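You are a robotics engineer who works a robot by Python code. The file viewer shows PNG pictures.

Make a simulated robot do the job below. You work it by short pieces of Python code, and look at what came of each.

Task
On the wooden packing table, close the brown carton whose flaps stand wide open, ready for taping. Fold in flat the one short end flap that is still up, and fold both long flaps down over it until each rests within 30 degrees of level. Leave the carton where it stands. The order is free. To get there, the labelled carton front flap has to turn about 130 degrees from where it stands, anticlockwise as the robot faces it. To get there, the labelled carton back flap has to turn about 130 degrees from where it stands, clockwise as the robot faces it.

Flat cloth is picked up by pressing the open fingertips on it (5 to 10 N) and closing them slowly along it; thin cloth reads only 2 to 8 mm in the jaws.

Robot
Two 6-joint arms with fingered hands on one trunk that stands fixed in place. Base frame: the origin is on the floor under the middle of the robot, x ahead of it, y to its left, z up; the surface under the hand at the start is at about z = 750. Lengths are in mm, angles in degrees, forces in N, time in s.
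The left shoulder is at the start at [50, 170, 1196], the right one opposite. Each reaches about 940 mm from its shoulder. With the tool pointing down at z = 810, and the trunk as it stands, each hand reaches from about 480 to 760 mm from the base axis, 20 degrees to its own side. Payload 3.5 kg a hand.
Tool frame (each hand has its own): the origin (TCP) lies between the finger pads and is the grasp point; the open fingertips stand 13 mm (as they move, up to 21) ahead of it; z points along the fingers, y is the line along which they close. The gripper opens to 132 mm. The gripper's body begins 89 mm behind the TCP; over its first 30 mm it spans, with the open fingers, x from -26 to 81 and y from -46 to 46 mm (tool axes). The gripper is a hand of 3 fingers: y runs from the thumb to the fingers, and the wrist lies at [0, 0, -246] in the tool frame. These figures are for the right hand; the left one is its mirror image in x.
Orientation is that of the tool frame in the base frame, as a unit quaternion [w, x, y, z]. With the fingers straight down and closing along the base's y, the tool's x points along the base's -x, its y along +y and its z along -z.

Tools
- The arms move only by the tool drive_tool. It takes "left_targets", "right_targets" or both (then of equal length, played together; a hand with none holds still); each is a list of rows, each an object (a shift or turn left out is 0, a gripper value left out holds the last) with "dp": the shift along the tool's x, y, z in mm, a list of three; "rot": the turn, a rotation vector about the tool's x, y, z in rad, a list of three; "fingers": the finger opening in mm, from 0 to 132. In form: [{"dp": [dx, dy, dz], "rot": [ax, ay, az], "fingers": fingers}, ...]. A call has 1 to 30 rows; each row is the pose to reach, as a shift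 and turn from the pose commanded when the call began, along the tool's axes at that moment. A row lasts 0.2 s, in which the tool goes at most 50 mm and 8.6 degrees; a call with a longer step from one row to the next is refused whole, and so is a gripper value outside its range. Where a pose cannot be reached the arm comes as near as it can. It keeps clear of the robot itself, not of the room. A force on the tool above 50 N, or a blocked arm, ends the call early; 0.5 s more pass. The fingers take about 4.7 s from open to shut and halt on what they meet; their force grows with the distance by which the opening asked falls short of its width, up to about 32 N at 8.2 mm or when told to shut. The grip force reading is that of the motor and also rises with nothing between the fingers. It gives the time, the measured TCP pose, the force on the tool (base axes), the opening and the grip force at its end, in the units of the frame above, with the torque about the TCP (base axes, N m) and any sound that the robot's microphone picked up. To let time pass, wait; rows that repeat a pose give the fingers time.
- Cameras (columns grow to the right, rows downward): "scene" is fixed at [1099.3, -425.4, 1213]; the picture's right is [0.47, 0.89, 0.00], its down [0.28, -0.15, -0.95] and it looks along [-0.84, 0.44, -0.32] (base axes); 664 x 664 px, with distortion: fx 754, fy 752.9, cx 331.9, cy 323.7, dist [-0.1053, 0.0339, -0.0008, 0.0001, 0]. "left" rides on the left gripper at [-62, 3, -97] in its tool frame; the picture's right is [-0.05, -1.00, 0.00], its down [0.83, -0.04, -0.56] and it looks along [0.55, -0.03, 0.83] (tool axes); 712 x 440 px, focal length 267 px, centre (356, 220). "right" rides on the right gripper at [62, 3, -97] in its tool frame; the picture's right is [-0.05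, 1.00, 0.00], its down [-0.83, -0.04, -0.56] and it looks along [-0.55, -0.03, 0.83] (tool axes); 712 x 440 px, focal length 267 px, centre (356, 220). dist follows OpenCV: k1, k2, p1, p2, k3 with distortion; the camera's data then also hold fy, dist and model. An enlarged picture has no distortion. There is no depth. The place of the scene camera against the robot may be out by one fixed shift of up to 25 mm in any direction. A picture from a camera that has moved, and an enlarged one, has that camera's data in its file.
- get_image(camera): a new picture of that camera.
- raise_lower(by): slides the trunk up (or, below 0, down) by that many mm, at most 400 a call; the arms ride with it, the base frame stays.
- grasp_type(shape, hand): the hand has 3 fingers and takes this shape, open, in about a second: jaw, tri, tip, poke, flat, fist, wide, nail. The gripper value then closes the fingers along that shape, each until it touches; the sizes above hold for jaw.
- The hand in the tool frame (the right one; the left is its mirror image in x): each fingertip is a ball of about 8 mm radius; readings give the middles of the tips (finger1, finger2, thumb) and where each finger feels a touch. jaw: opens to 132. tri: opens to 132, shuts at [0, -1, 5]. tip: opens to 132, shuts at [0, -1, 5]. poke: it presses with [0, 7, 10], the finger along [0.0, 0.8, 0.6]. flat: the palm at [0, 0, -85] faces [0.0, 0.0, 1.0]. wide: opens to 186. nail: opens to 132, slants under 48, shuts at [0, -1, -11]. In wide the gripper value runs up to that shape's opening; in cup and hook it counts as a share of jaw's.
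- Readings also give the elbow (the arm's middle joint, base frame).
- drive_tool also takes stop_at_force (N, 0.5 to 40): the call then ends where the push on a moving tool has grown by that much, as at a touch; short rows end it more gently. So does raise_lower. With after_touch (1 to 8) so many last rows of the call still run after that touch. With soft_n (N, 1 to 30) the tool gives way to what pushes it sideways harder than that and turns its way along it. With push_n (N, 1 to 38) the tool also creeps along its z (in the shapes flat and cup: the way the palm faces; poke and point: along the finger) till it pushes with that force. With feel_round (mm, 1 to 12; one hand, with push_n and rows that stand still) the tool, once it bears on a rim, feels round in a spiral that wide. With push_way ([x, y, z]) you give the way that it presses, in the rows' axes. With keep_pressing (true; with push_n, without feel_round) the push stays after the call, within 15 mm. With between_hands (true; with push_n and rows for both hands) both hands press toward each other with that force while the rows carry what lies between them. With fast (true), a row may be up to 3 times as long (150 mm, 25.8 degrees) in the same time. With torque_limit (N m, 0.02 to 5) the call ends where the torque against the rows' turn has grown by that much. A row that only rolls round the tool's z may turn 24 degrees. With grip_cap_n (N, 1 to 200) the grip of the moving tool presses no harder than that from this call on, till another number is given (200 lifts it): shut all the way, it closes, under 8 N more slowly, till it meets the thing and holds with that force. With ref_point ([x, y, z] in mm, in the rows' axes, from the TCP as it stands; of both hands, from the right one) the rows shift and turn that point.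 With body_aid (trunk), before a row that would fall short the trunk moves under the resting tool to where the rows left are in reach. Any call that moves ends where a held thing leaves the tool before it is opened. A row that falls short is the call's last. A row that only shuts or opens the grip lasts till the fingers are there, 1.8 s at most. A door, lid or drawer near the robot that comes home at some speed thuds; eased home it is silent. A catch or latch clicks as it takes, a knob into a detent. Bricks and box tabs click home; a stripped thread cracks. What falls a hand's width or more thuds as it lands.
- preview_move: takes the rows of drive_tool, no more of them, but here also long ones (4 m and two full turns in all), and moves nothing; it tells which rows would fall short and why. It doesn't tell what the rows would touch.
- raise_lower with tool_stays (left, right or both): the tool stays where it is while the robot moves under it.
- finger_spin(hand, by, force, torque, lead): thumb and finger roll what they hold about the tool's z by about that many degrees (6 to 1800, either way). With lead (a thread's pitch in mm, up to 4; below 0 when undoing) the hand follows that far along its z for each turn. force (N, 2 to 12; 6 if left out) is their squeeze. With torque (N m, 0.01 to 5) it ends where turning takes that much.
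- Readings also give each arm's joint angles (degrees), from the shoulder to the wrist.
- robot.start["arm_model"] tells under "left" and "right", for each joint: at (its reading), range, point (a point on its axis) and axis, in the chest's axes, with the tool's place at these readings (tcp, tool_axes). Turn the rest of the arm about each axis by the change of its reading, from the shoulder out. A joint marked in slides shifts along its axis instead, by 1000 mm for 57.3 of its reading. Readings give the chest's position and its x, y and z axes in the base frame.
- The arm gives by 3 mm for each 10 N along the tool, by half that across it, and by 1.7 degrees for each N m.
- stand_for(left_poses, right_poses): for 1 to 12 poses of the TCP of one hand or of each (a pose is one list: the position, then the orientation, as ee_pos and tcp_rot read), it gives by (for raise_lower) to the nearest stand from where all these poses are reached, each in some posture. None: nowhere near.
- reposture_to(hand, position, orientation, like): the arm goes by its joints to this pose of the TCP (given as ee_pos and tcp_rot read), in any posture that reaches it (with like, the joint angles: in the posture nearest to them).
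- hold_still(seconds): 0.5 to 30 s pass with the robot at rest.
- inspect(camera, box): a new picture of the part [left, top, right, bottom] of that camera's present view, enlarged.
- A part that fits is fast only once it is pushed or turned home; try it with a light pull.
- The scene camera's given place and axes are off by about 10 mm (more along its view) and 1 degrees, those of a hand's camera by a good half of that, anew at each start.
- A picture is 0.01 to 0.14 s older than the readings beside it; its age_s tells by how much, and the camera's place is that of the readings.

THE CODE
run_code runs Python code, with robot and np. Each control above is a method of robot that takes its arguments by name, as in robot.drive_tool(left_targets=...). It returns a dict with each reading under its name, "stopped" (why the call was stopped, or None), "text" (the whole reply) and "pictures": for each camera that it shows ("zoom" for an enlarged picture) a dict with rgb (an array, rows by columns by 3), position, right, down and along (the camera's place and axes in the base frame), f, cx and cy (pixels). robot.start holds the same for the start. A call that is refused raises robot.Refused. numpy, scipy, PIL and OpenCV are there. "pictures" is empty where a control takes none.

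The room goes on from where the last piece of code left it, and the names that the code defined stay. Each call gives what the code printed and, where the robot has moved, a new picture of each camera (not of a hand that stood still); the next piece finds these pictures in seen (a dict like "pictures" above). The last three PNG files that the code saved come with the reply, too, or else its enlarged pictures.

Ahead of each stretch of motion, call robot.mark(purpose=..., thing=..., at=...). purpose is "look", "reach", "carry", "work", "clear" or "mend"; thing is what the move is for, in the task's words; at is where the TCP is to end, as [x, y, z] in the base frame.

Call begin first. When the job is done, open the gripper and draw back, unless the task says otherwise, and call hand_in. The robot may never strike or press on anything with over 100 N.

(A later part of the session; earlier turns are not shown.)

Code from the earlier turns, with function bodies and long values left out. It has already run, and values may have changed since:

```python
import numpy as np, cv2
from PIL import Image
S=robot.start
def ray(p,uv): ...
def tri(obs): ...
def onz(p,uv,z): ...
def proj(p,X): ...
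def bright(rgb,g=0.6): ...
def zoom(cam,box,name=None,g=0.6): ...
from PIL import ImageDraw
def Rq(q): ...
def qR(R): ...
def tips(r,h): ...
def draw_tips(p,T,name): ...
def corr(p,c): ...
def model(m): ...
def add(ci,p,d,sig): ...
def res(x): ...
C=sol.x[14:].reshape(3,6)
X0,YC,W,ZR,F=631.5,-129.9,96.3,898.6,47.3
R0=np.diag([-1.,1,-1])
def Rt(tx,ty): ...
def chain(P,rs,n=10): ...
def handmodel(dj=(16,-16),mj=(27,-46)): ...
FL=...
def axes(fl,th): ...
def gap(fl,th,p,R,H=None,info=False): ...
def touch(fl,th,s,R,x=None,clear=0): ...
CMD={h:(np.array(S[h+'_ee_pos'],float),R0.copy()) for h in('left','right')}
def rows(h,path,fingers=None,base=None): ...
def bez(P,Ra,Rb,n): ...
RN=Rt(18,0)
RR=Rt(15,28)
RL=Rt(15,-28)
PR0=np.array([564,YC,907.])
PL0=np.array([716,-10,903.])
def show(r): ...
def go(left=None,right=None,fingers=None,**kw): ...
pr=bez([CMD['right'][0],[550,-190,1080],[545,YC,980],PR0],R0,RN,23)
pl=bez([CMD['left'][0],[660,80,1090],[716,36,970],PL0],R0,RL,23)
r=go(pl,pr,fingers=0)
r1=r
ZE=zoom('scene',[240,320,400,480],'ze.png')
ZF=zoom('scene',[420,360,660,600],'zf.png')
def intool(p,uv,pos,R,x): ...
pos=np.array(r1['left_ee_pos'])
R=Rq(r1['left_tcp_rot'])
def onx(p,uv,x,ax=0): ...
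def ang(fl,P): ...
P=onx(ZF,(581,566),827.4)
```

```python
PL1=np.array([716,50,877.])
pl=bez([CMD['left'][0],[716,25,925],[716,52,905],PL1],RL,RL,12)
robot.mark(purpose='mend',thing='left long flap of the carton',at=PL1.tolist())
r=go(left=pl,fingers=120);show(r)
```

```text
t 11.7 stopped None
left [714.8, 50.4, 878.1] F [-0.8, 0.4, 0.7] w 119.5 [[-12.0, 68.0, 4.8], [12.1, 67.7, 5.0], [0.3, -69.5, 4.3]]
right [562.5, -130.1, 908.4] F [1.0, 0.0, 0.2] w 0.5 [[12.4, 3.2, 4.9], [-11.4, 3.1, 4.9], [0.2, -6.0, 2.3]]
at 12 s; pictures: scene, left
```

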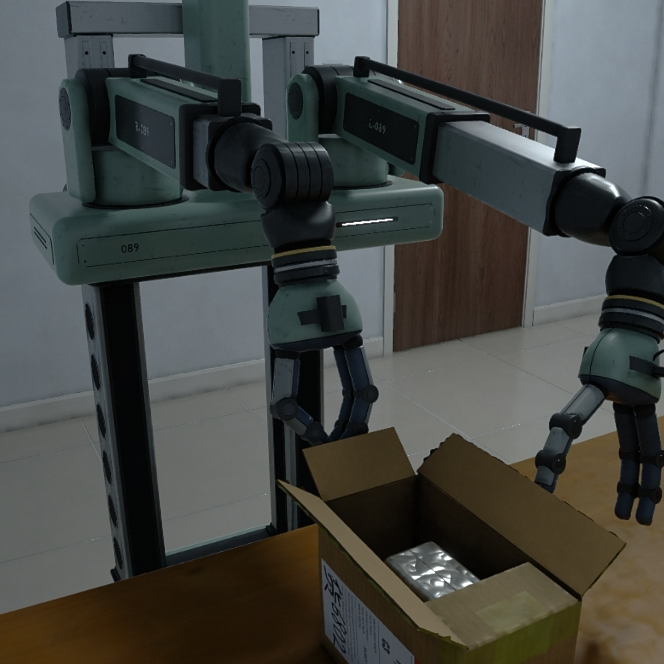

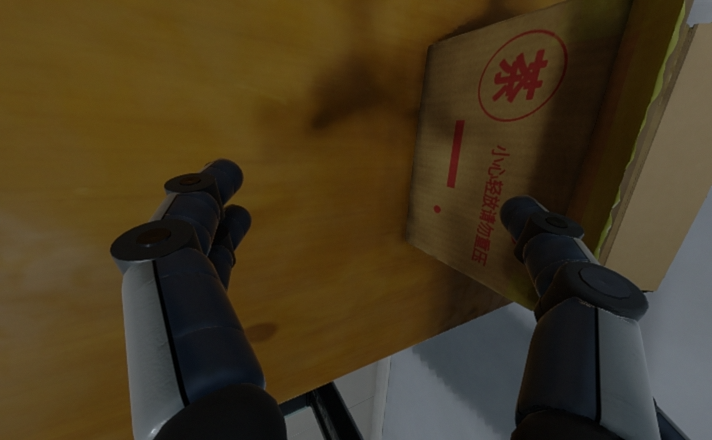

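```python
def hm(ft,fd,fm,tt,td,tm):
    H=[]
    for x in(12,-12):H+=chain([(x,*ft),(x,*fd),(x,*fm),(x,31,-88)],[8,9.3,10,10])
    H+=chain([(0,*tt),(0,*td),(0,*tm),(0,-29,-89)],[8.5,10,11,11])
    return np.array(H)
HM=hm((3,5),(21,-10),(35,-40),(-6,2.3),(-20,-15.7),(-41,-41))
th=np.array([-51,-44,-36,-28,-20,-10,0,10,20,30,40,50,60,70,80,90,95,100])
ss=np.interp(th,[-51,-35,-20,0,20,40,60,70,80,90,100],[48,46,43,40,37,34,33,34,38,42,45])
arcN=[(touch('N',t,s,RN),RN) for t,s in zip(th,ss)]
for t,(p,R) in zip(th,arcN):print(t,p,np.array(gap('N',t,p,R,info=True)))
path=[(np.array([570.5,YC,905.5]),RN)]+arcN[:13]
robot.mark(purpose='work',thing='short end flap',at=arcN[-1][0].tolist())
r=go(right=path);show(r)
ZG=zoom('scene',[260,384,640,664],'zg.png')
```

```text
-51 [ 577.2 -129.9  905.6] [-0.1 52.6  1.  11. ]
-44 [ 580.3 -129.9  912.5] [-0.1 53.8  1.  11. ]
-36 [ 584.6 -129.9  919.4] [-0.1 51.9  1.   9. ]
-28 [ 589.8 -129.9  924.7] [-0.  50.7  1.   8. ]
-20 [ 595.6 -129.9  929.1] [-0.  49.2  1.   7. ]
-10 [ 602.6 -129.9  933.4] [-0.1 38.2  1.   0. ]
0 [ 609.1 -129.9  936.4] [-0.1 39.   1.   0. ]
10 [ 616.1 -129.9  938.2] [-0.  39.7  1.   0. ]
20 [ 623.5 -129.9  938.7] [-0.  40.4  1.   0. ]
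30 [ 630.9 -129.9  937.7] [-0.  41.1  1.   0. ]
40 [ 638.  -129.9  935.3] [-0.1 41.5  1.   0. ]
50 [ 645.2 -129.9  932.2] [-0.  42.8  1.   0. ]
60 [ 651.7 -129.9  927.4] [-0.1 43.7  1.   0. ]
70 [ 658.4 -129.9  922. ] [-0.  45.8  1.   0. ]
80 [ 666.1 -129.9  918.9] [-0.  26.8  0.   0. ]
90 [ 673.5 -129.9  914.3] [-0.1 32.1  0.   0. ]
95 [ 676.5 -129.9  911.2] [-0.1 34.4  0.   0. ]
100 [ 679.2 -129.9  907.8] [-0.  36.8  0.   0. ]
t 15.1 stopped None
left [714.8, 50.4, 878.0] F [0.7, -0.6, 0.2] w 119.5 [[-12.0, 68.0, 4.8], [12.1, 67.7, 5.0], [0.3, -69.5, 4.3]]
right [651.3, -129.9, 930.6] F [0.4, -0.4, 0.3] w 1.1 [[11.4, 3.5, 4.2], [-11.7, 3.7, 4.8], [0.4, -6.3, 1.2]]
at 15 s; pictures: scene, right, zg.png
```

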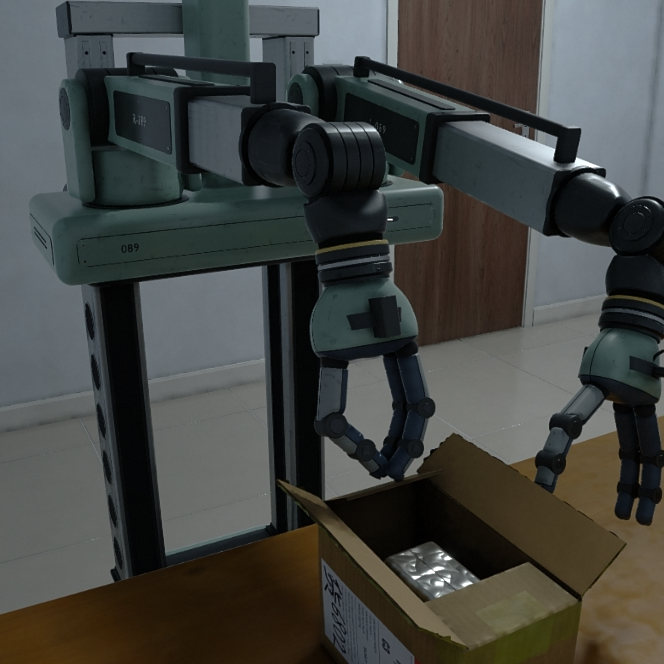

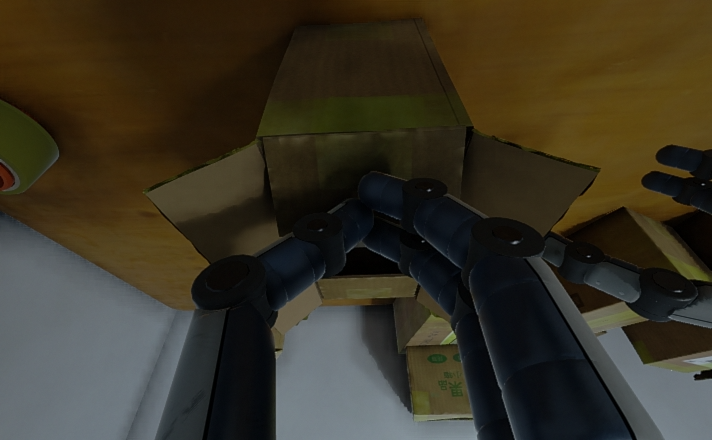

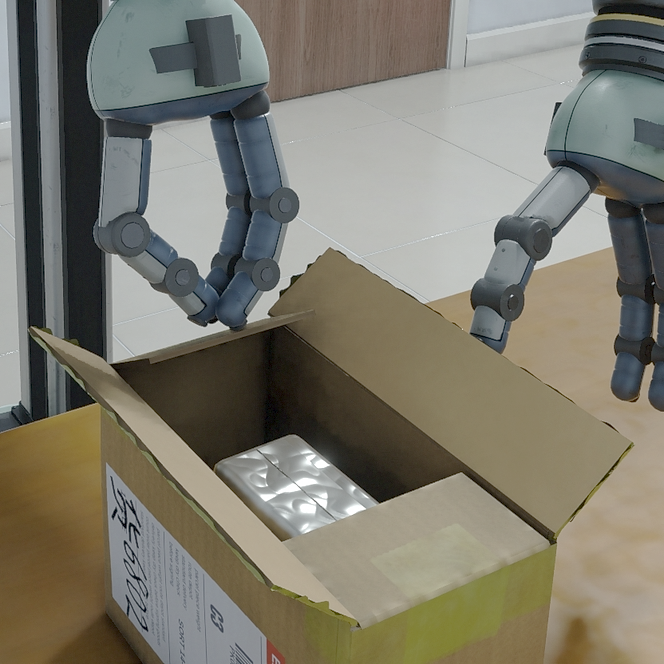

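```python
print(ang('N',onx(ZG,(313,312),-84,1)))
path=[(p+[0,0,-1],R) for p,R in arcN[13:]]
r=go(right=path,stop_at_force=6);show(r)
ZG=zoom('scene',[270,400,470,600],'zg.png')
```

```text
(59.3, 46.3)
t 17.6 stopped stopped in row 5 (right hand): the force on the tool changed by as much as was asked; the commanded pose now lies on the row's line, as far along as the tool got
left [714.5, 50.2, 878.1] F [0.8, 0.1, -0.2] w 119.5 [[-12.0, 68.0, 4.8], [12.1, 67.7, 5.0], [0.3, -69.5, 4.3]]
right [677.3, -130.4, 912.0] F [-1.2, -1.9, 4.5] w 1.6 [[12.1, -1.4, 3.2], [-12.3, 3.6, 6.5], [-0.5, -5.7, 0.1]]
at 18 s; pictures: scene, right, zg.png
```

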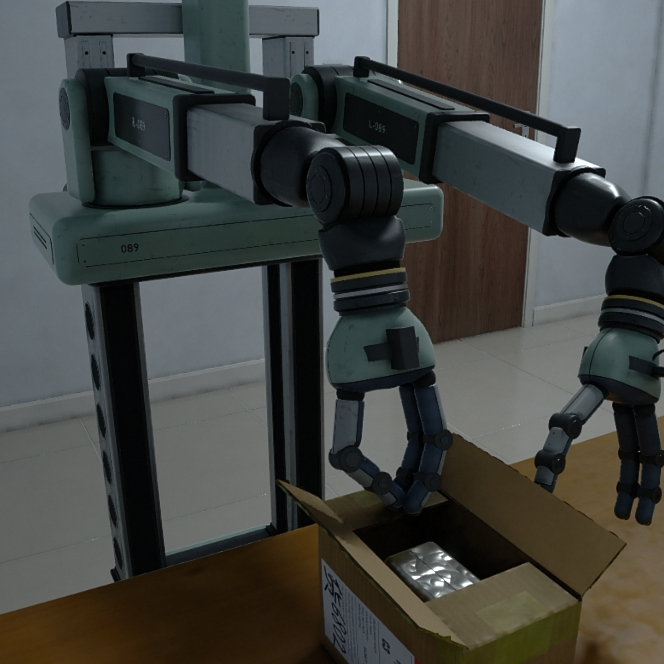

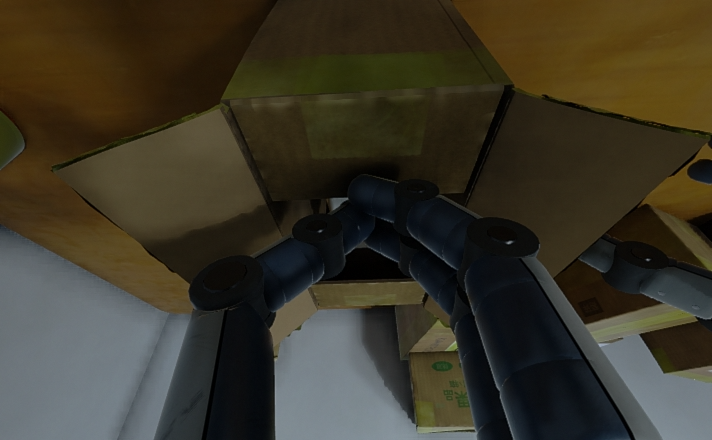

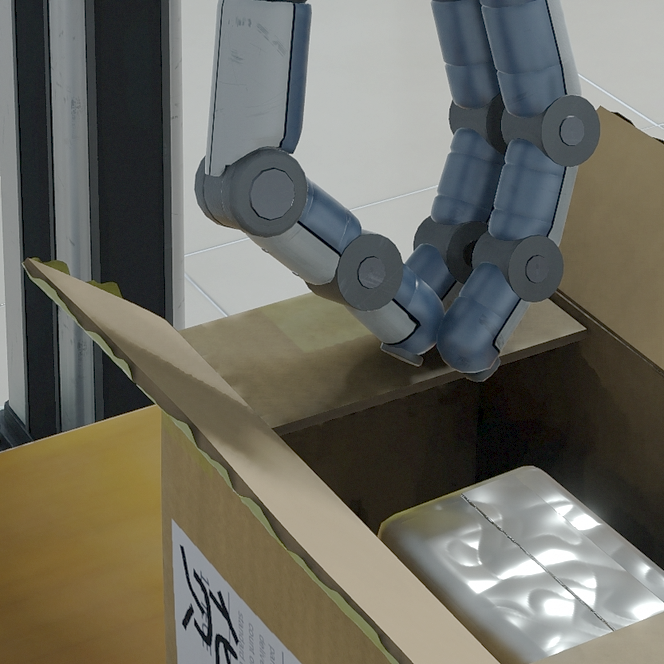

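```python
print(ang('N',onx(ZG,(586,333),-84,1)))
CMD['right']=(np.array([678.0,YC,908.5]),RN.copy())
path=[(np.array(p),RN) for p in([676.5,YC,913],[673,YC,921],[669,YC,930],[667,YC,935])]
robot.mark(purpose='clear',thing='short end flap',at=path[-1][0].tolist())
r=go(right=path);show(r)
ZG=zoom('scene',[270,400,470,600],'zg.png')
```

```text
(91.2, 48.9)
t 19.0 stopped None
left [714.9, 50.4, 878.0] F [-0.2, -0.6, 0.4] w 119.5 [[-12.0, 68.0, 4.8], [12.1, 67.7, 5.0], [0.3, -69.5, 4.3]]
right [666.8, -129.6, 936.3] F [0.1, 0.0, -0.5] w 1.8 [[12.0, 7.4, 6.5], [-12.2, 3.8, 4.2], [0.4, -12.5, 3.4]]
at 19 s; pictures: scene, right, zg.png
```

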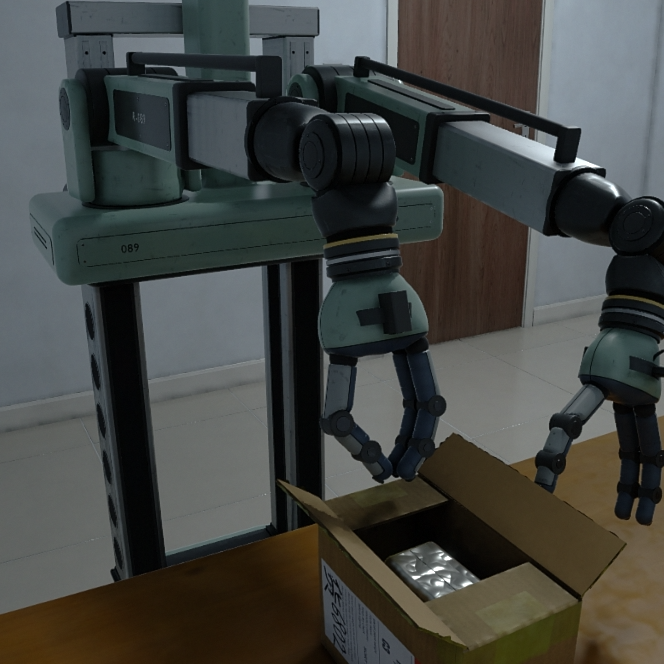

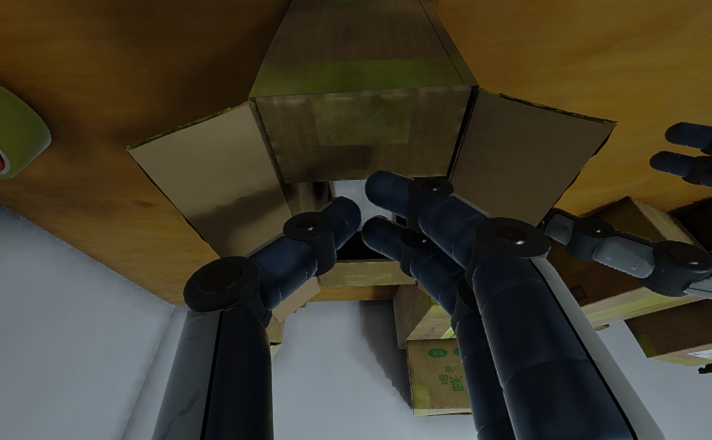

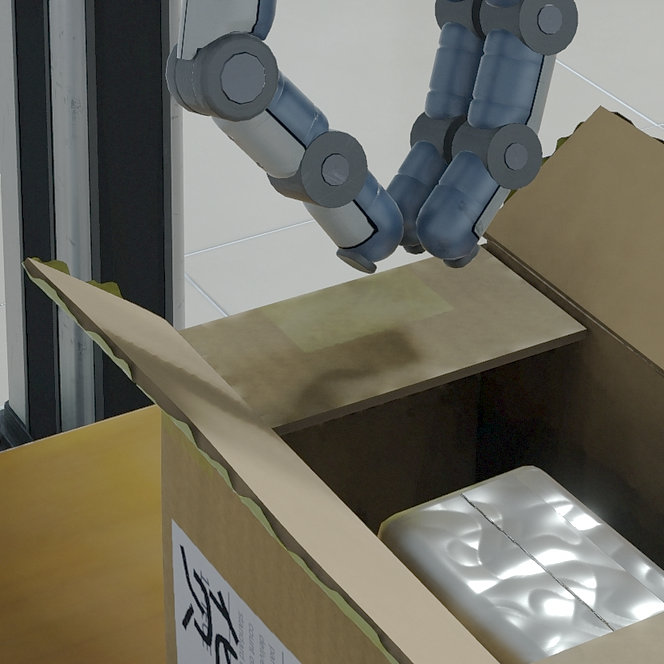

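```python
r2=r
ZH=zoom('scene',[500,370,664,534],'zh.png')
HS=hm((3,5),(21,-10),(35,-40),(-6,2.3),(-20,-15.7),(-41,-41))
HO=hm((68,5),(64,-15),(54,-46),(-69.5,4.3),(-64,-17),(-56,-47))
PR1=np.array([716,-303,877.])
pr=bez([CMD['right'][0],[672,-140,1010],[716,-305,1010],PR1],RN,RR,16)
for p,R in pr:print(p,[round(min(gap('R',-52,p,R,H=HS*(1-k)+HO*k),gap('L',-52,p,R,H=HS*(1-k)+HO*k))) for k in(0,.3,.6,1)])
print(robot.preview_move(right_targets=rows('right',pr,120))['text'])
```

```text
[ 667.2 -130.3  937.5] [42, 31, 19, 3]
[ 667.9 -132.   944.2] [48, 36, 24, 7]
[ 669.3 -136.4  953.8] [54, 41, 28, 11]
[ 671.9 -144.8  964.4] [57, 43, 30, 17]
[ 675.7 -157.9  974.4] [56, 43, 31, 26]
[ 680.8 -175.8  981.8] [51, 40, 34, 39]
[ 686.9 -197.4  985.4] [45, 40, 42, 54]
[ 693.4 -221.   984. ] [40, 46, 54, 70]
[ 699.7 -244.2  977.2] [39, 39, 46, 63]
[ 705.4 -264.9  965.1] [44, 36, 35, 45]
[ 709.9 -281.5  948.8] [49, 38, 28, 29]
[ 713.1 -292.9  929.8] [52, 43, 28, 16]
[ 714.9 -299.5  910.5] [57, 46, 34, 10]
[ 715.8 -302.4  893.4] [60, 51, 39, 16]
[ 716.  -303.   881.4] [62, 54, 42, 22]
[ 716. -303.  877.] [62, 56, 44, 24]
every row is in reach
right fingertips at the last pose, as now bent (base frame): [[706.0, -293.0, 874.0], [728.0, -299.0, 879.0], [716.0, -312.0, 870.0]]
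at 19 s; pictures: scene, zh.png
```

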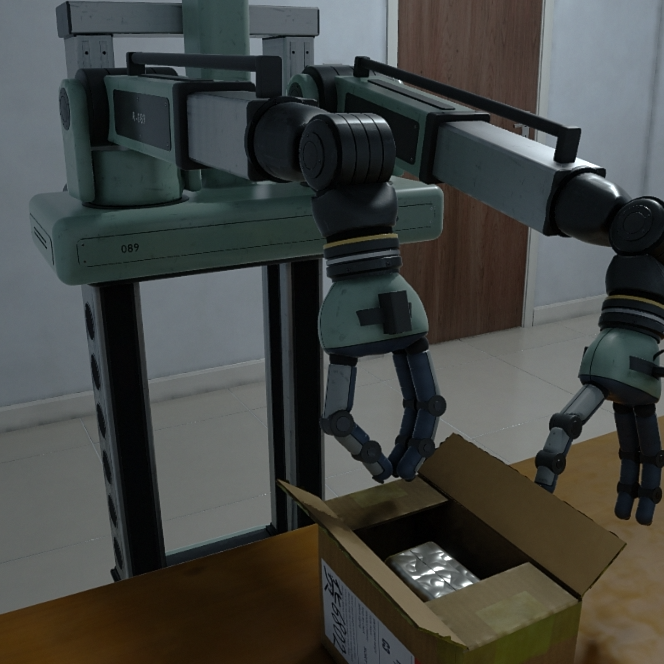

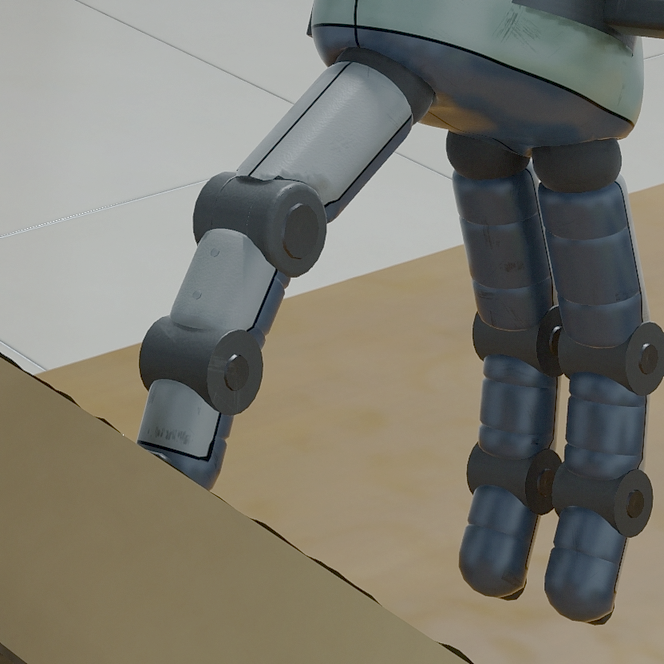

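```python
print('tape roll edge',onz(corr(S['pictures']['right'],C[1]),(302,185),800))
pos=np.array(r2['left_ee_pos']);R=Rq(r2['left_tcp_rot'])
for n,uv,x in(('t mid',(301,230),-14),('t dist',(236,372),-12),('f mid',(650,358),-23.5),('f dist',(636,504),-22.5),('f tip',(580,588),-12)):print('L',n,intool(ZH,uv,pos,R,x))
PR1=np.array([718,-301,877.])
pr=bez([CMD['right'][0],[672,-140,1010],[718,-311,1005],PR1],RN,RR,16)
robot.mark(purpose='reach',thing='right long flap of the carton',at=PR1.tolist())
r=go(right=pr,fingers=120);show(r)
```

```text
tape roll edge [ 693.5 -445.4  800. ]
L t mid [-14.  -65.1 -48.9]
L t dist [-12.  -72.8 -16.2]
L f mid [-23.5  55.9 -49.5]
L f dist [-22.5  64.2 -16.6]
L f tip [-12.   66.3   5.3]
t 22.7 stopped None
left [714.9, 50.1, 877.9] F [0.7, -0.5, 1.0] w 119.5 [[-12.0, 68.0, 4.8], [12.1, 67.7, 5.0], [0.3, -69.5, 4.3]]
right [719.2, -301.5, 878.4] F [0.0, -0.1, -0.6] w 119.7 [[11.5, 67.9, 4.8], [-12.0, 67.8, 5.5], [-0.7, -69.8, 4.1]]
at 23 s; pictures: scene, right
```

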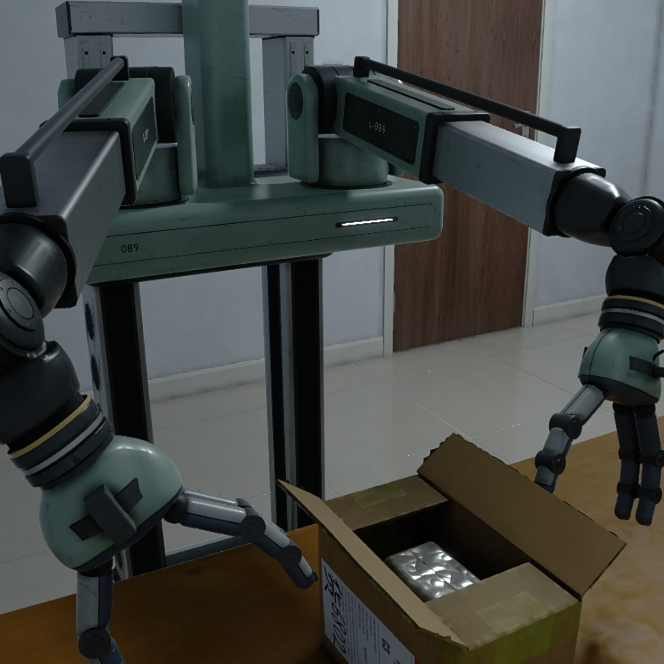

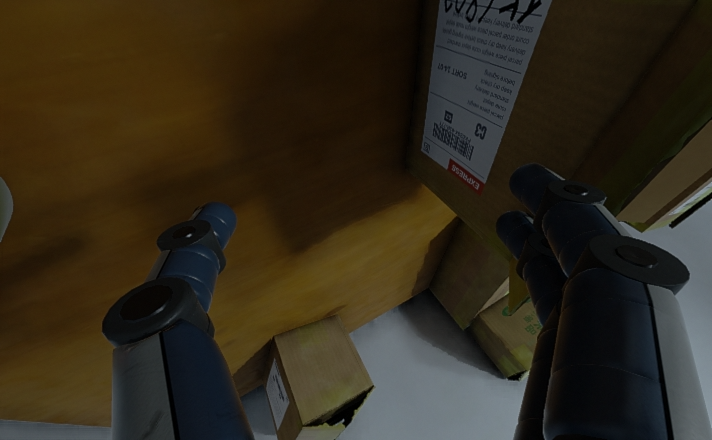

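```python
HM=hm((68,5),(64.5,-16),(56,-48),(-69.5,4.3),(-72,-16),(-64,-48))
TIP={'R':np.array([0,68,5.]),'L':np.array([0,-69.5,4.3])}
def touch2(fl,th,s,R,x):
    h,a,n,f=axes(fl,th);b=h+a*s+[x,0,0]-R@TIP[fl];k=40.
    while gap(fl,th,b+n*k,R)>0 and k>-10:k-=.1
    return b+n*k
th=np.array([-52,-45,-37,-28,-19,-10,0,10,20,30,40,50,60,70,78,85,90])
ss=np.interp(th,[-52,-30,0,40,90],[42,40,37,34,31])
arcR=[(touch2('R',t,s,RR,x),RR) for t,s,x in zip(th,ss,np.linspace(720,720,len(th)))]
arcL=[(touch2('L',t,s,RL,x),RL) for t,s,x in zip(th,ss,np.linspace(717,717,len(th)))]
for t,a,b in zip(th,arcR,arcL):print(t,a[0],a[0]+RR@TIP['R'],np.array(gap('R',t,*a,info=True)),b[0],b[0]+RL@TIP['L'],np.array(gap('L',t,*b,info=True)))
print(robot.preview_move(left_targets=rows('left',arcL),right_targets=rows('right',arcR))['text'])
```

```text
-52 [ 718.7 -280.8  887.4] [ 720.  -218.5  915.1] [-0.1 49.3  1.   2. ] [715.9  24.5 882.9] [717.  -38.8 911.8] [-0.1 53.3  2.   6. ]
-45 [ 718.7 -277.5  892.3] [ 720.  -215.1  920. ] [-0.  48.9  1.   2. ] [715.9  21.1 888.6] [717.  -42.2 917.6] [-0.1 53.4  2.   6. ]
-37 [ 718.7 -272.9  897.3] [ 720.  -210.6  925. ] [-0.1 48.3  1.   2. ] [715.9  16.5 894.2] [717.  -46.8 923.2] [-0.1 51.2  2.   5. ]
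-28 [ 718.7 -267.4  901.6] [ 720.  -205.1  929.3] [-0.  42.9  1.   0. ] [715.9  10.6 899.3] [717.  -52.7 928.2] [-0.  48.5  2.   4. ]
-19 [ 718.7 -262.4  904.5] [ 720.  -200.1  932.2] [-0.1 35.8  0.   0. ] [715.9   4.  903.1] [717.  -59.3 932. ] [-0.1 47.7  2.   4. ]
-10 [ 718.7 -257.2  906.6] [ 720.  -194.9  934.2] [-0.1 35.   0.   0. ] [715.9  -2.  905.3] [717.  -65.3 934.3] [-0. 38.  2.  0.]
0 [ 718.7 -251.3  907.9] [ 720.  -188.9  935.6] [-0.1 34.3  0.   0. ] [715.9  -8.4 906.6] [717.  -71.8 935.6] [-0. 37.  2.  0.]
10 [ 718.7 -245.3  908.6] [ 720.  -183.   936.3] [-0.  33.8  0.   0. ] [715.9 -14.9 907.1] [717.  -78.2 936. ] [-0.  36.3  2.   0. ]
20 [ 718.7 -239.3  908.3] [ 720. -177.  936.] [-0.  33.4  0.   0. ] [715.9 -21.2 906.4] [717.  -84.5 935.4] [-0.  35.5  2.   0. ]
30 [ 718.7 -233.5  907.1] [ 720.  -171.2  934.7] [-0.  33.1  0.   0. ] [715.9 -27.1 904.7] [717.  -90.5 933.7] [-0.  34.8  2.   0. ]
40 [ 718.7 -227.9  904.9] [ 720.  -165.6  932.6] [-0.1 32.8  0.   0. ] [715.9 -32.6 902.1] [717.  -95.9 931.1] [-0. 34.  2.  0.]
50 [ 718.7 -222.8  902. ] [ 720.  -160.5  929.6] [-0.  32.8  0.   0. ] [715.9 -37.6 898.8] [ 717.  -100.9  927.7] [-0.  33.4  2.   0. ]
60 [ 718.7 -218.3  898.3] [ 720.  -155.9  925.9] [-0.  32.7  0.   0. ] [715.9 -41.8 894.7] [ 717.  -105.2  923.7] [-0.  32.8  2.   0. ]
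70 [ 718.7 -214.4  893.7] [ 720.  -152.1  921.4] [-0.1 32.6  0.   0. ] [715.9 -45.3 890. ] [ 717.  -108.6  919. ] [-0.  32.2  2.   0. ]
78 [ 718.7 -211.9  889.7] [ 720.  -149.6  917.3] [-0.1 32.6  0.   0. ] [715.9 -47.4 886. ] [ 717.  -110.7  915. ] [-0.  31.7  2.   0. ]
85 [ 718.7 -210.2  885.9] [ 720.  -147.9  913.6] [-0.1 32.5  0.   0. ] [715.9 -48.7 882.3] [ 717.  -112.1  911.3] [-0.  31.3  2.   0. ]
90 [ 718.7 -209.4  883.1] [ 720.  -147.1  910.8] [-0.  32.5  0.   0. ] [715.9 -49.4 879.6] [ 717.  -112.8  908.6] [-0. 31.  2.  0.]
every row is in reach
left fingertips at the last pose, as now bent (base frame): [[727.0, 10.0, 846.0], [704.0, 7.0, 841.0], [716.0, -112.0, 909.0]]
right fingertips at the last pose, as now bent (base frame): [[708.0, -146.0, 909.0], [731.0, -148.0, 915.0], [719.0, -269.0, 848.0]]
at 23 s; pictures: scene
```

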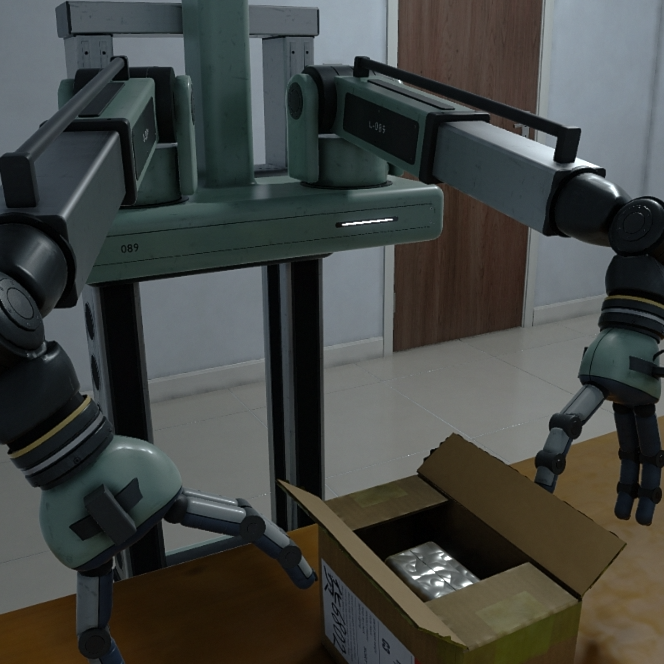

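```python
pR=[(np.array([718.3,-296,878.5]),RR),(np.array([718.6,-288,882.]),RR)]+arcR[:13]
pL=[(np.array([716,43.5,877.]),RL),(np.array([716,33,878.5]),RL)]+arcL[:13]
robot.mark(purpose='work',thing='both long flaps of the carton',at=arcR[-1][0].tolist())
r=go(pL,pR);show(r)
ZG=zoom('scene',[260,384,640,664],'zg.png')
```

```text
t 26.1 stopped None
left [713.7, -42.6, 895.0] F [0.2, 0.4, -0.1] w 119.5 [[-12.0, 68.0, 4.8], [12.1, 67.7, 5.0], [0.3, -69.5, 4.3]]
right [716.3, -220.0, 900.1] F [-0.1, -0.1, 0.5] w 119.7 [[11.5, 67.9, 4.8], [-12.0, 67.8, 5.5], [-0.7, -69.8, 4.1]]
at 26 s; pictures: scene, right, left, zg.png
```

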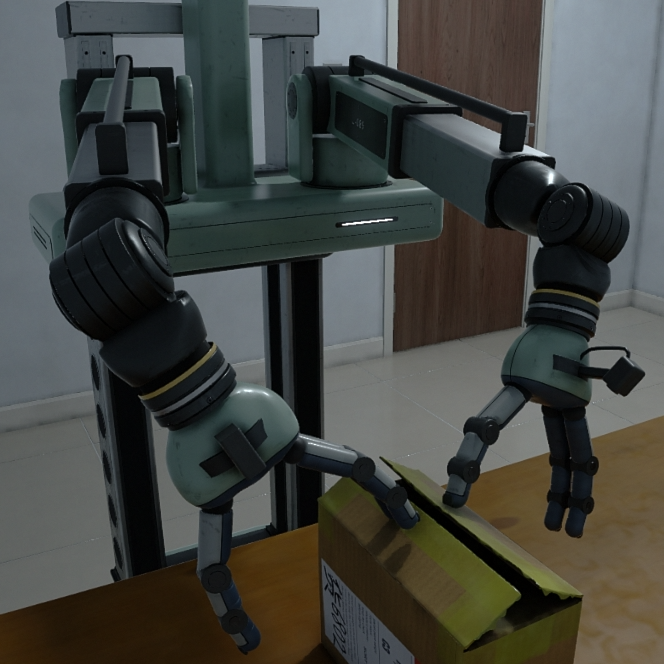

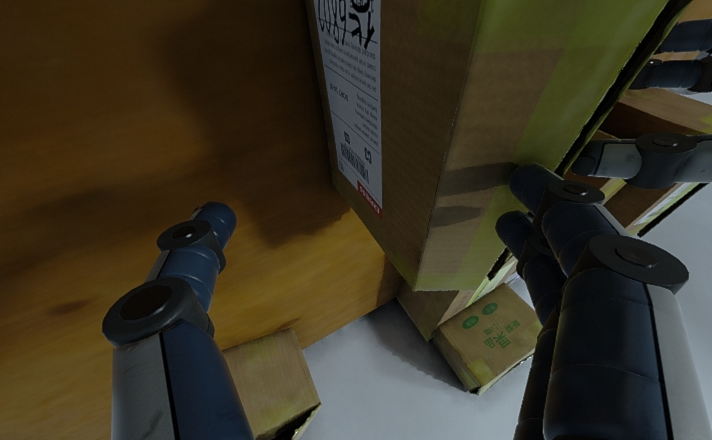

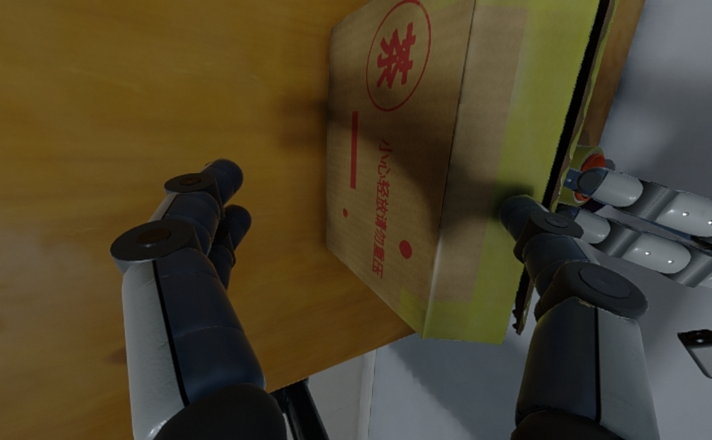

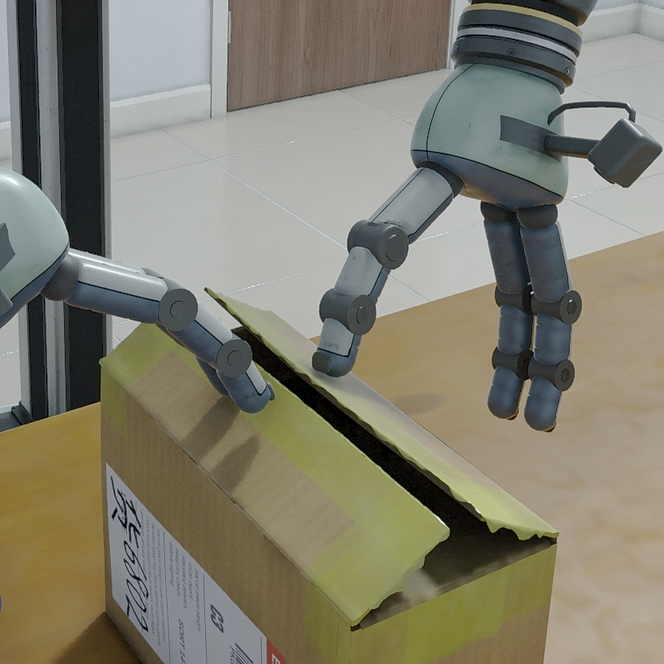

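```python
pR=[(p+[0,0,-1],R) for p,R in arcR[13:]]+[(arcR[-1][0]+[0,0,-2.5],RR)]
pL=[(p,R) for p,R in arcL[13:]]+[(arcL[-1][0]+[0,0,-1.5],RL)]
r=go(pL,pR,stop_at_force=4);show(r)
ZG=zoom('scene',[260,384,640,664],'zg.png')
```

```text
t 27.8 stopped None
left [714.5, -49.4, 879.9] F [-0.7, 0.3, 1.2] w 119.5 [[-12.0, 68.0, 4.8], [12.1, 67.7, 5.0], [0.3, -69.5, 4.3]]
right [717.8, -208.8, 882.4] F [0.7, 0.3, 0.8] w 119.6 [[11.5, 67.9, 4.8], [-12.0, 67.8, 5.5], [-0.7, -69.8, 4.1]]
at 28 s; pictures: scene, right, left, zg.png
```

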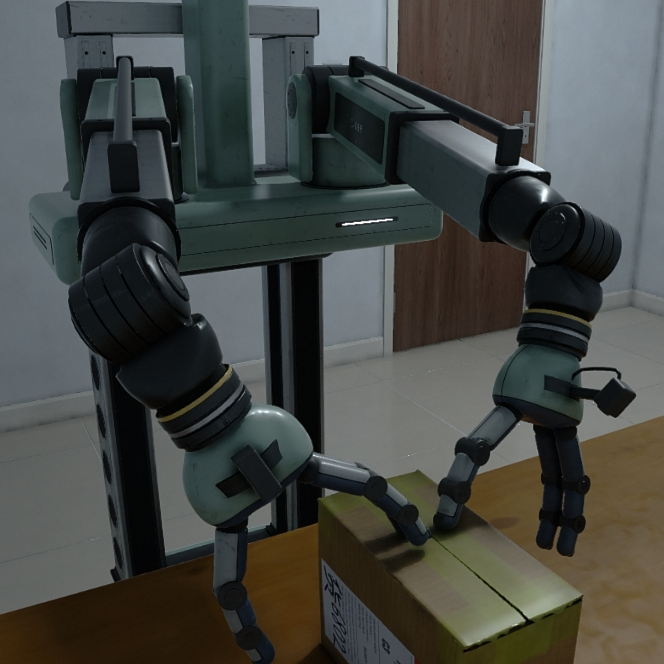

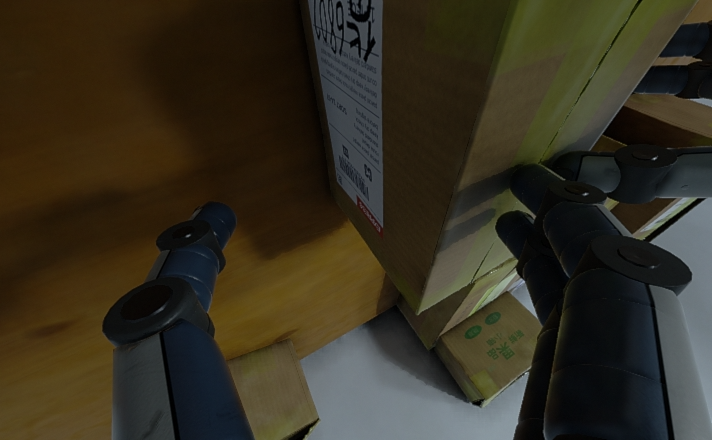

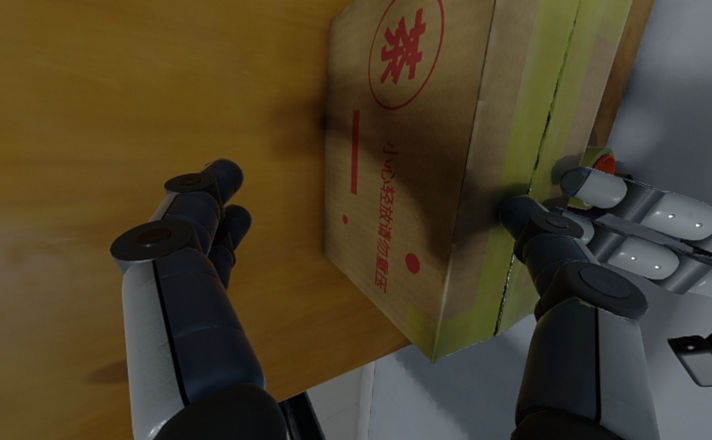

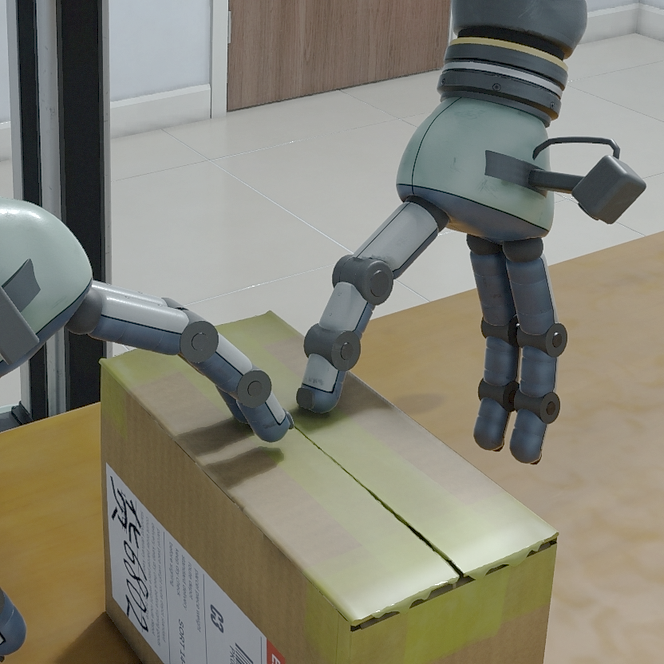

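```python
pR=bez([CMD['right'][0],CMD['right'][0]+[0,-1,15],CMD['right'][0]+[0,-12,30]],RR,RR,5)
pL=bez([CMD['left'][0],CMD['left'][0]+[0,1,15],CMD['left'][0]+[0,12,30]],RL,RL,5)
ER=np.array([670,-280,1020.]);EL=np.array([670,20,1020.])
robot.mark(purpose='clear',thing='both long flaps of the carton',at=ER.tolist())
r=go(pL,pR);show(r)
ZG=zoom('scene',[260,384,640,664],'zg.png')
```

```text
t 29.3 stopped None
left [715.3, -38.3, 908.2] F [-0.5, 0.2, 0.3] w 119.8 [[-12.0, 68.0, 4.8], [12.1, 67.7, 5.0], [0.3, -69.5, 4.3]]
right [718.6, -220.9, 911.8] F [0.0, 0.4, 0.5] w 119.5 [[11.5, 67.9, 4.8], [-12.0, 67.8, 5.5], [-0.7, -69.8, 4.1]]
at 29 s; pictures: scene, right, left, zg.png
```

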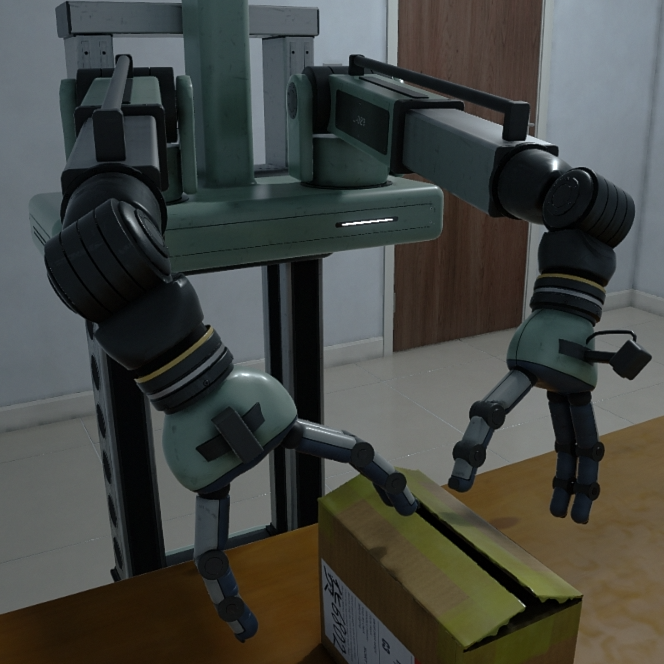

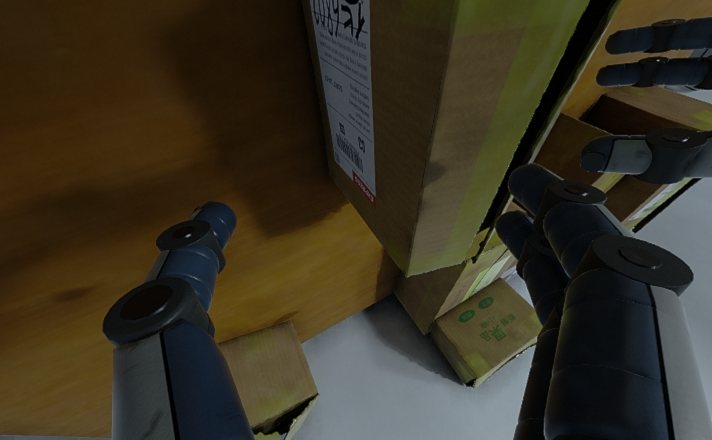

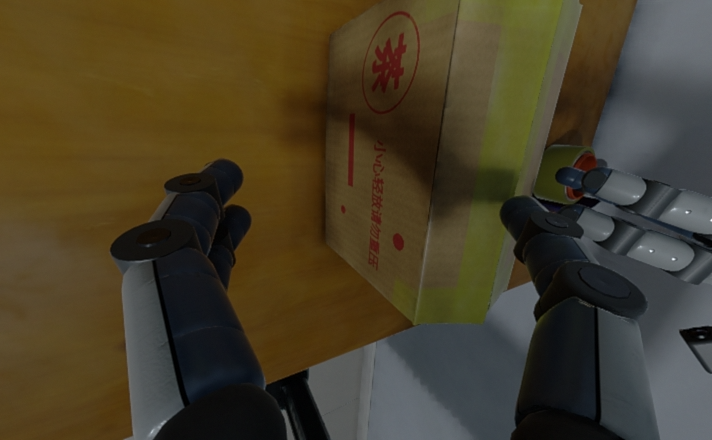

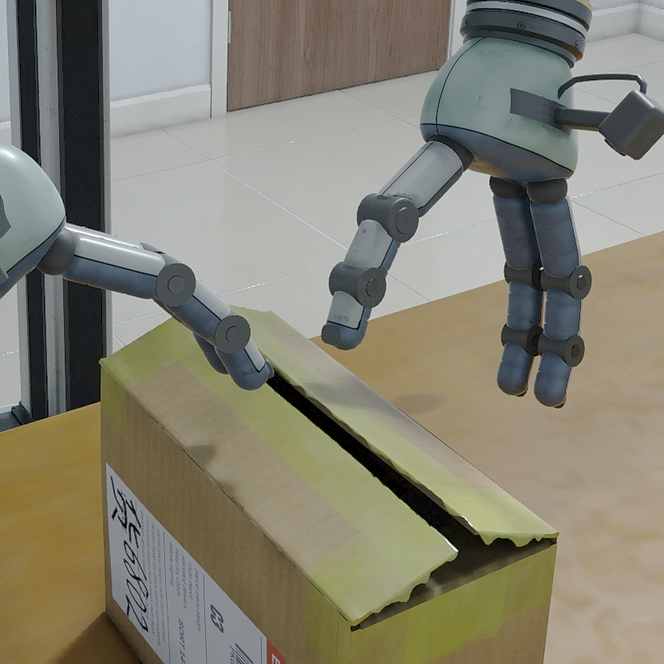

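```python
ZI=zoom('scene',[450,524,590,664],'zi.png')
print('flat',ang('R',onx(ZG,(459,577),827.4)),ang('L',onx(ZG,(463,574),827.4)))
print('now',ang('R',onx(ZG,(457,551),827.4)),ang('L',onx(ZG,(478,533),827.4)))
im=Image.fromarray(bright(ZI['rgb']));d=ImageDraw.Draw(im)
for fl in 'RL':
    for t,col in((90,'blue'),(80,'cyan'),(70,'white'),(60,'red')):
        h,a,n,f=axes(fl,t);P=[tuple(proj(corr(ZI,C[0]),h+a*s+n*1.2+[827.2,0,0])) for s in(0,f)]
        d.line(P,fill=col)
im.save('zj.png')
```

```text
flat (89.8, 46.9) (89.1, 47.6)
now (74.3, 46.4) (68.2, 45.1)
at 29 s; pictures: zi.png, zj.png
```

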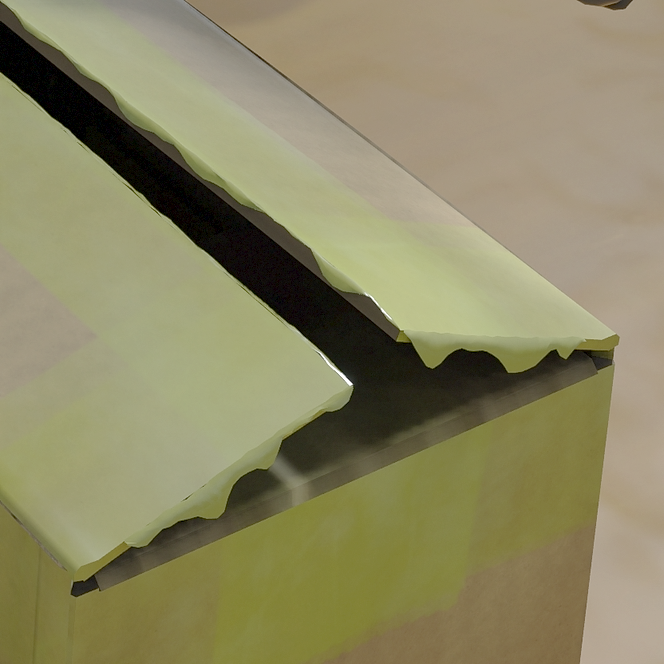

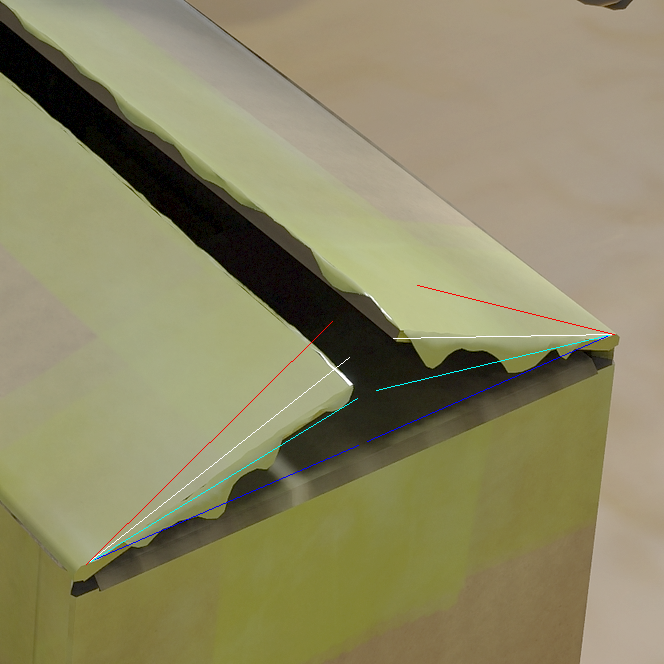

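```python
r=robot.hold_still(seconds=3)
ZJ=zoom('scene',[450,524,590,664],'zi.png')
```

```text
at 32 s; pictures: scene, zi.png
```

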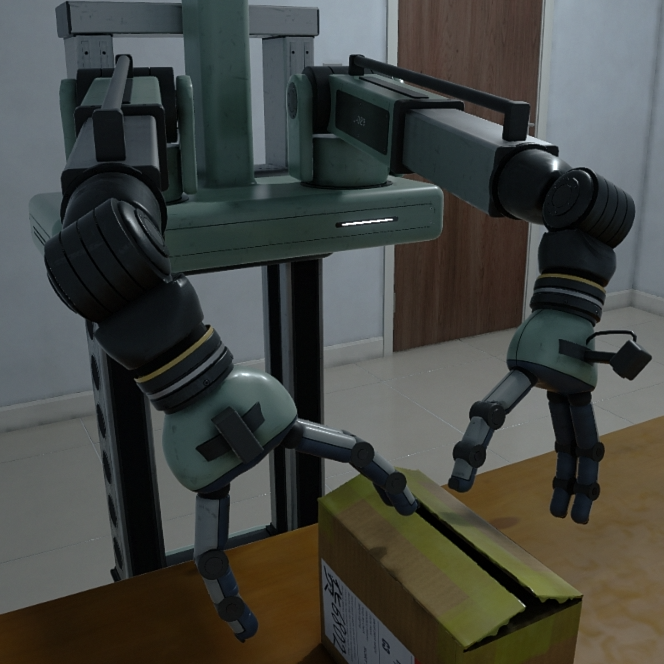

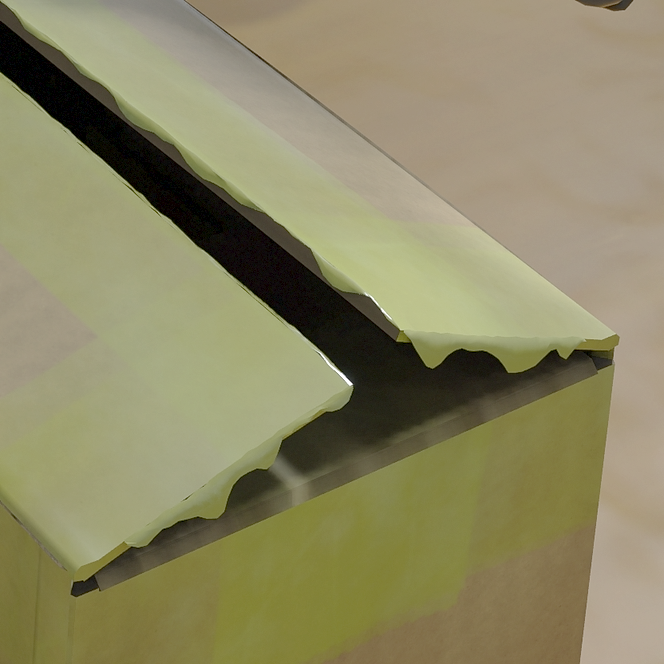

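```python
pR=bez([CMD['right'][0],CMD['right'][0]+[-10,-22,55],ER],RR,RR,8)
pL=bez([CMD['left'][0],CMD['left'][0]+[-10,22,55],EL],RL,RL,8)
pv=robot.preview_move(left_targets=rows('left',pL,132),right_targets=rows('right',pR,132))['text'];print(pv)
if pv.startswith('every row'):
    robot.mark(purpose='clear',thing='carton',at=ER.tolist())
    r=go(pL,pR,fingers=132);show(r)
    ZG=zoom('scene',[260,384,640,664],'zg.png');ZJ=zoom('scene',[450,524,590,664],'zi.png')
```

```text
every row is in reach
left fingertips at the last pose, as now bent (base frame): [[682.0, 80.0, 986.0], [658.0, 77.0, 981.0], [670.0, -42.0, 1049.0]]
right fingertips at the last pose, as now bent (base frame): [[659.0, -216.0, 1046.0], [682.0, -219.0, 1052.0], [671.0, -340.0, 985.0]]
t 34.4 stopped None
left [670.3, 20.8, 1020.1] F [0.5, 1.0, -0.2] w 131.3 [[-12.3, 74.3, 5.0], [11.7, 73.8, 5.3], [-0.5, -75.4, 4.0]]
right [671.1, -280.5, 1022.4] F [0.1, -0.1, -0.4] w 131.2 [[12.5, 73.2, 4.9], [-11.7, 75.0, 4.8], [0.7, -75.1, 3.8]]
at 34 s; pictures: scene, right, left, zg.png, zi.png
```

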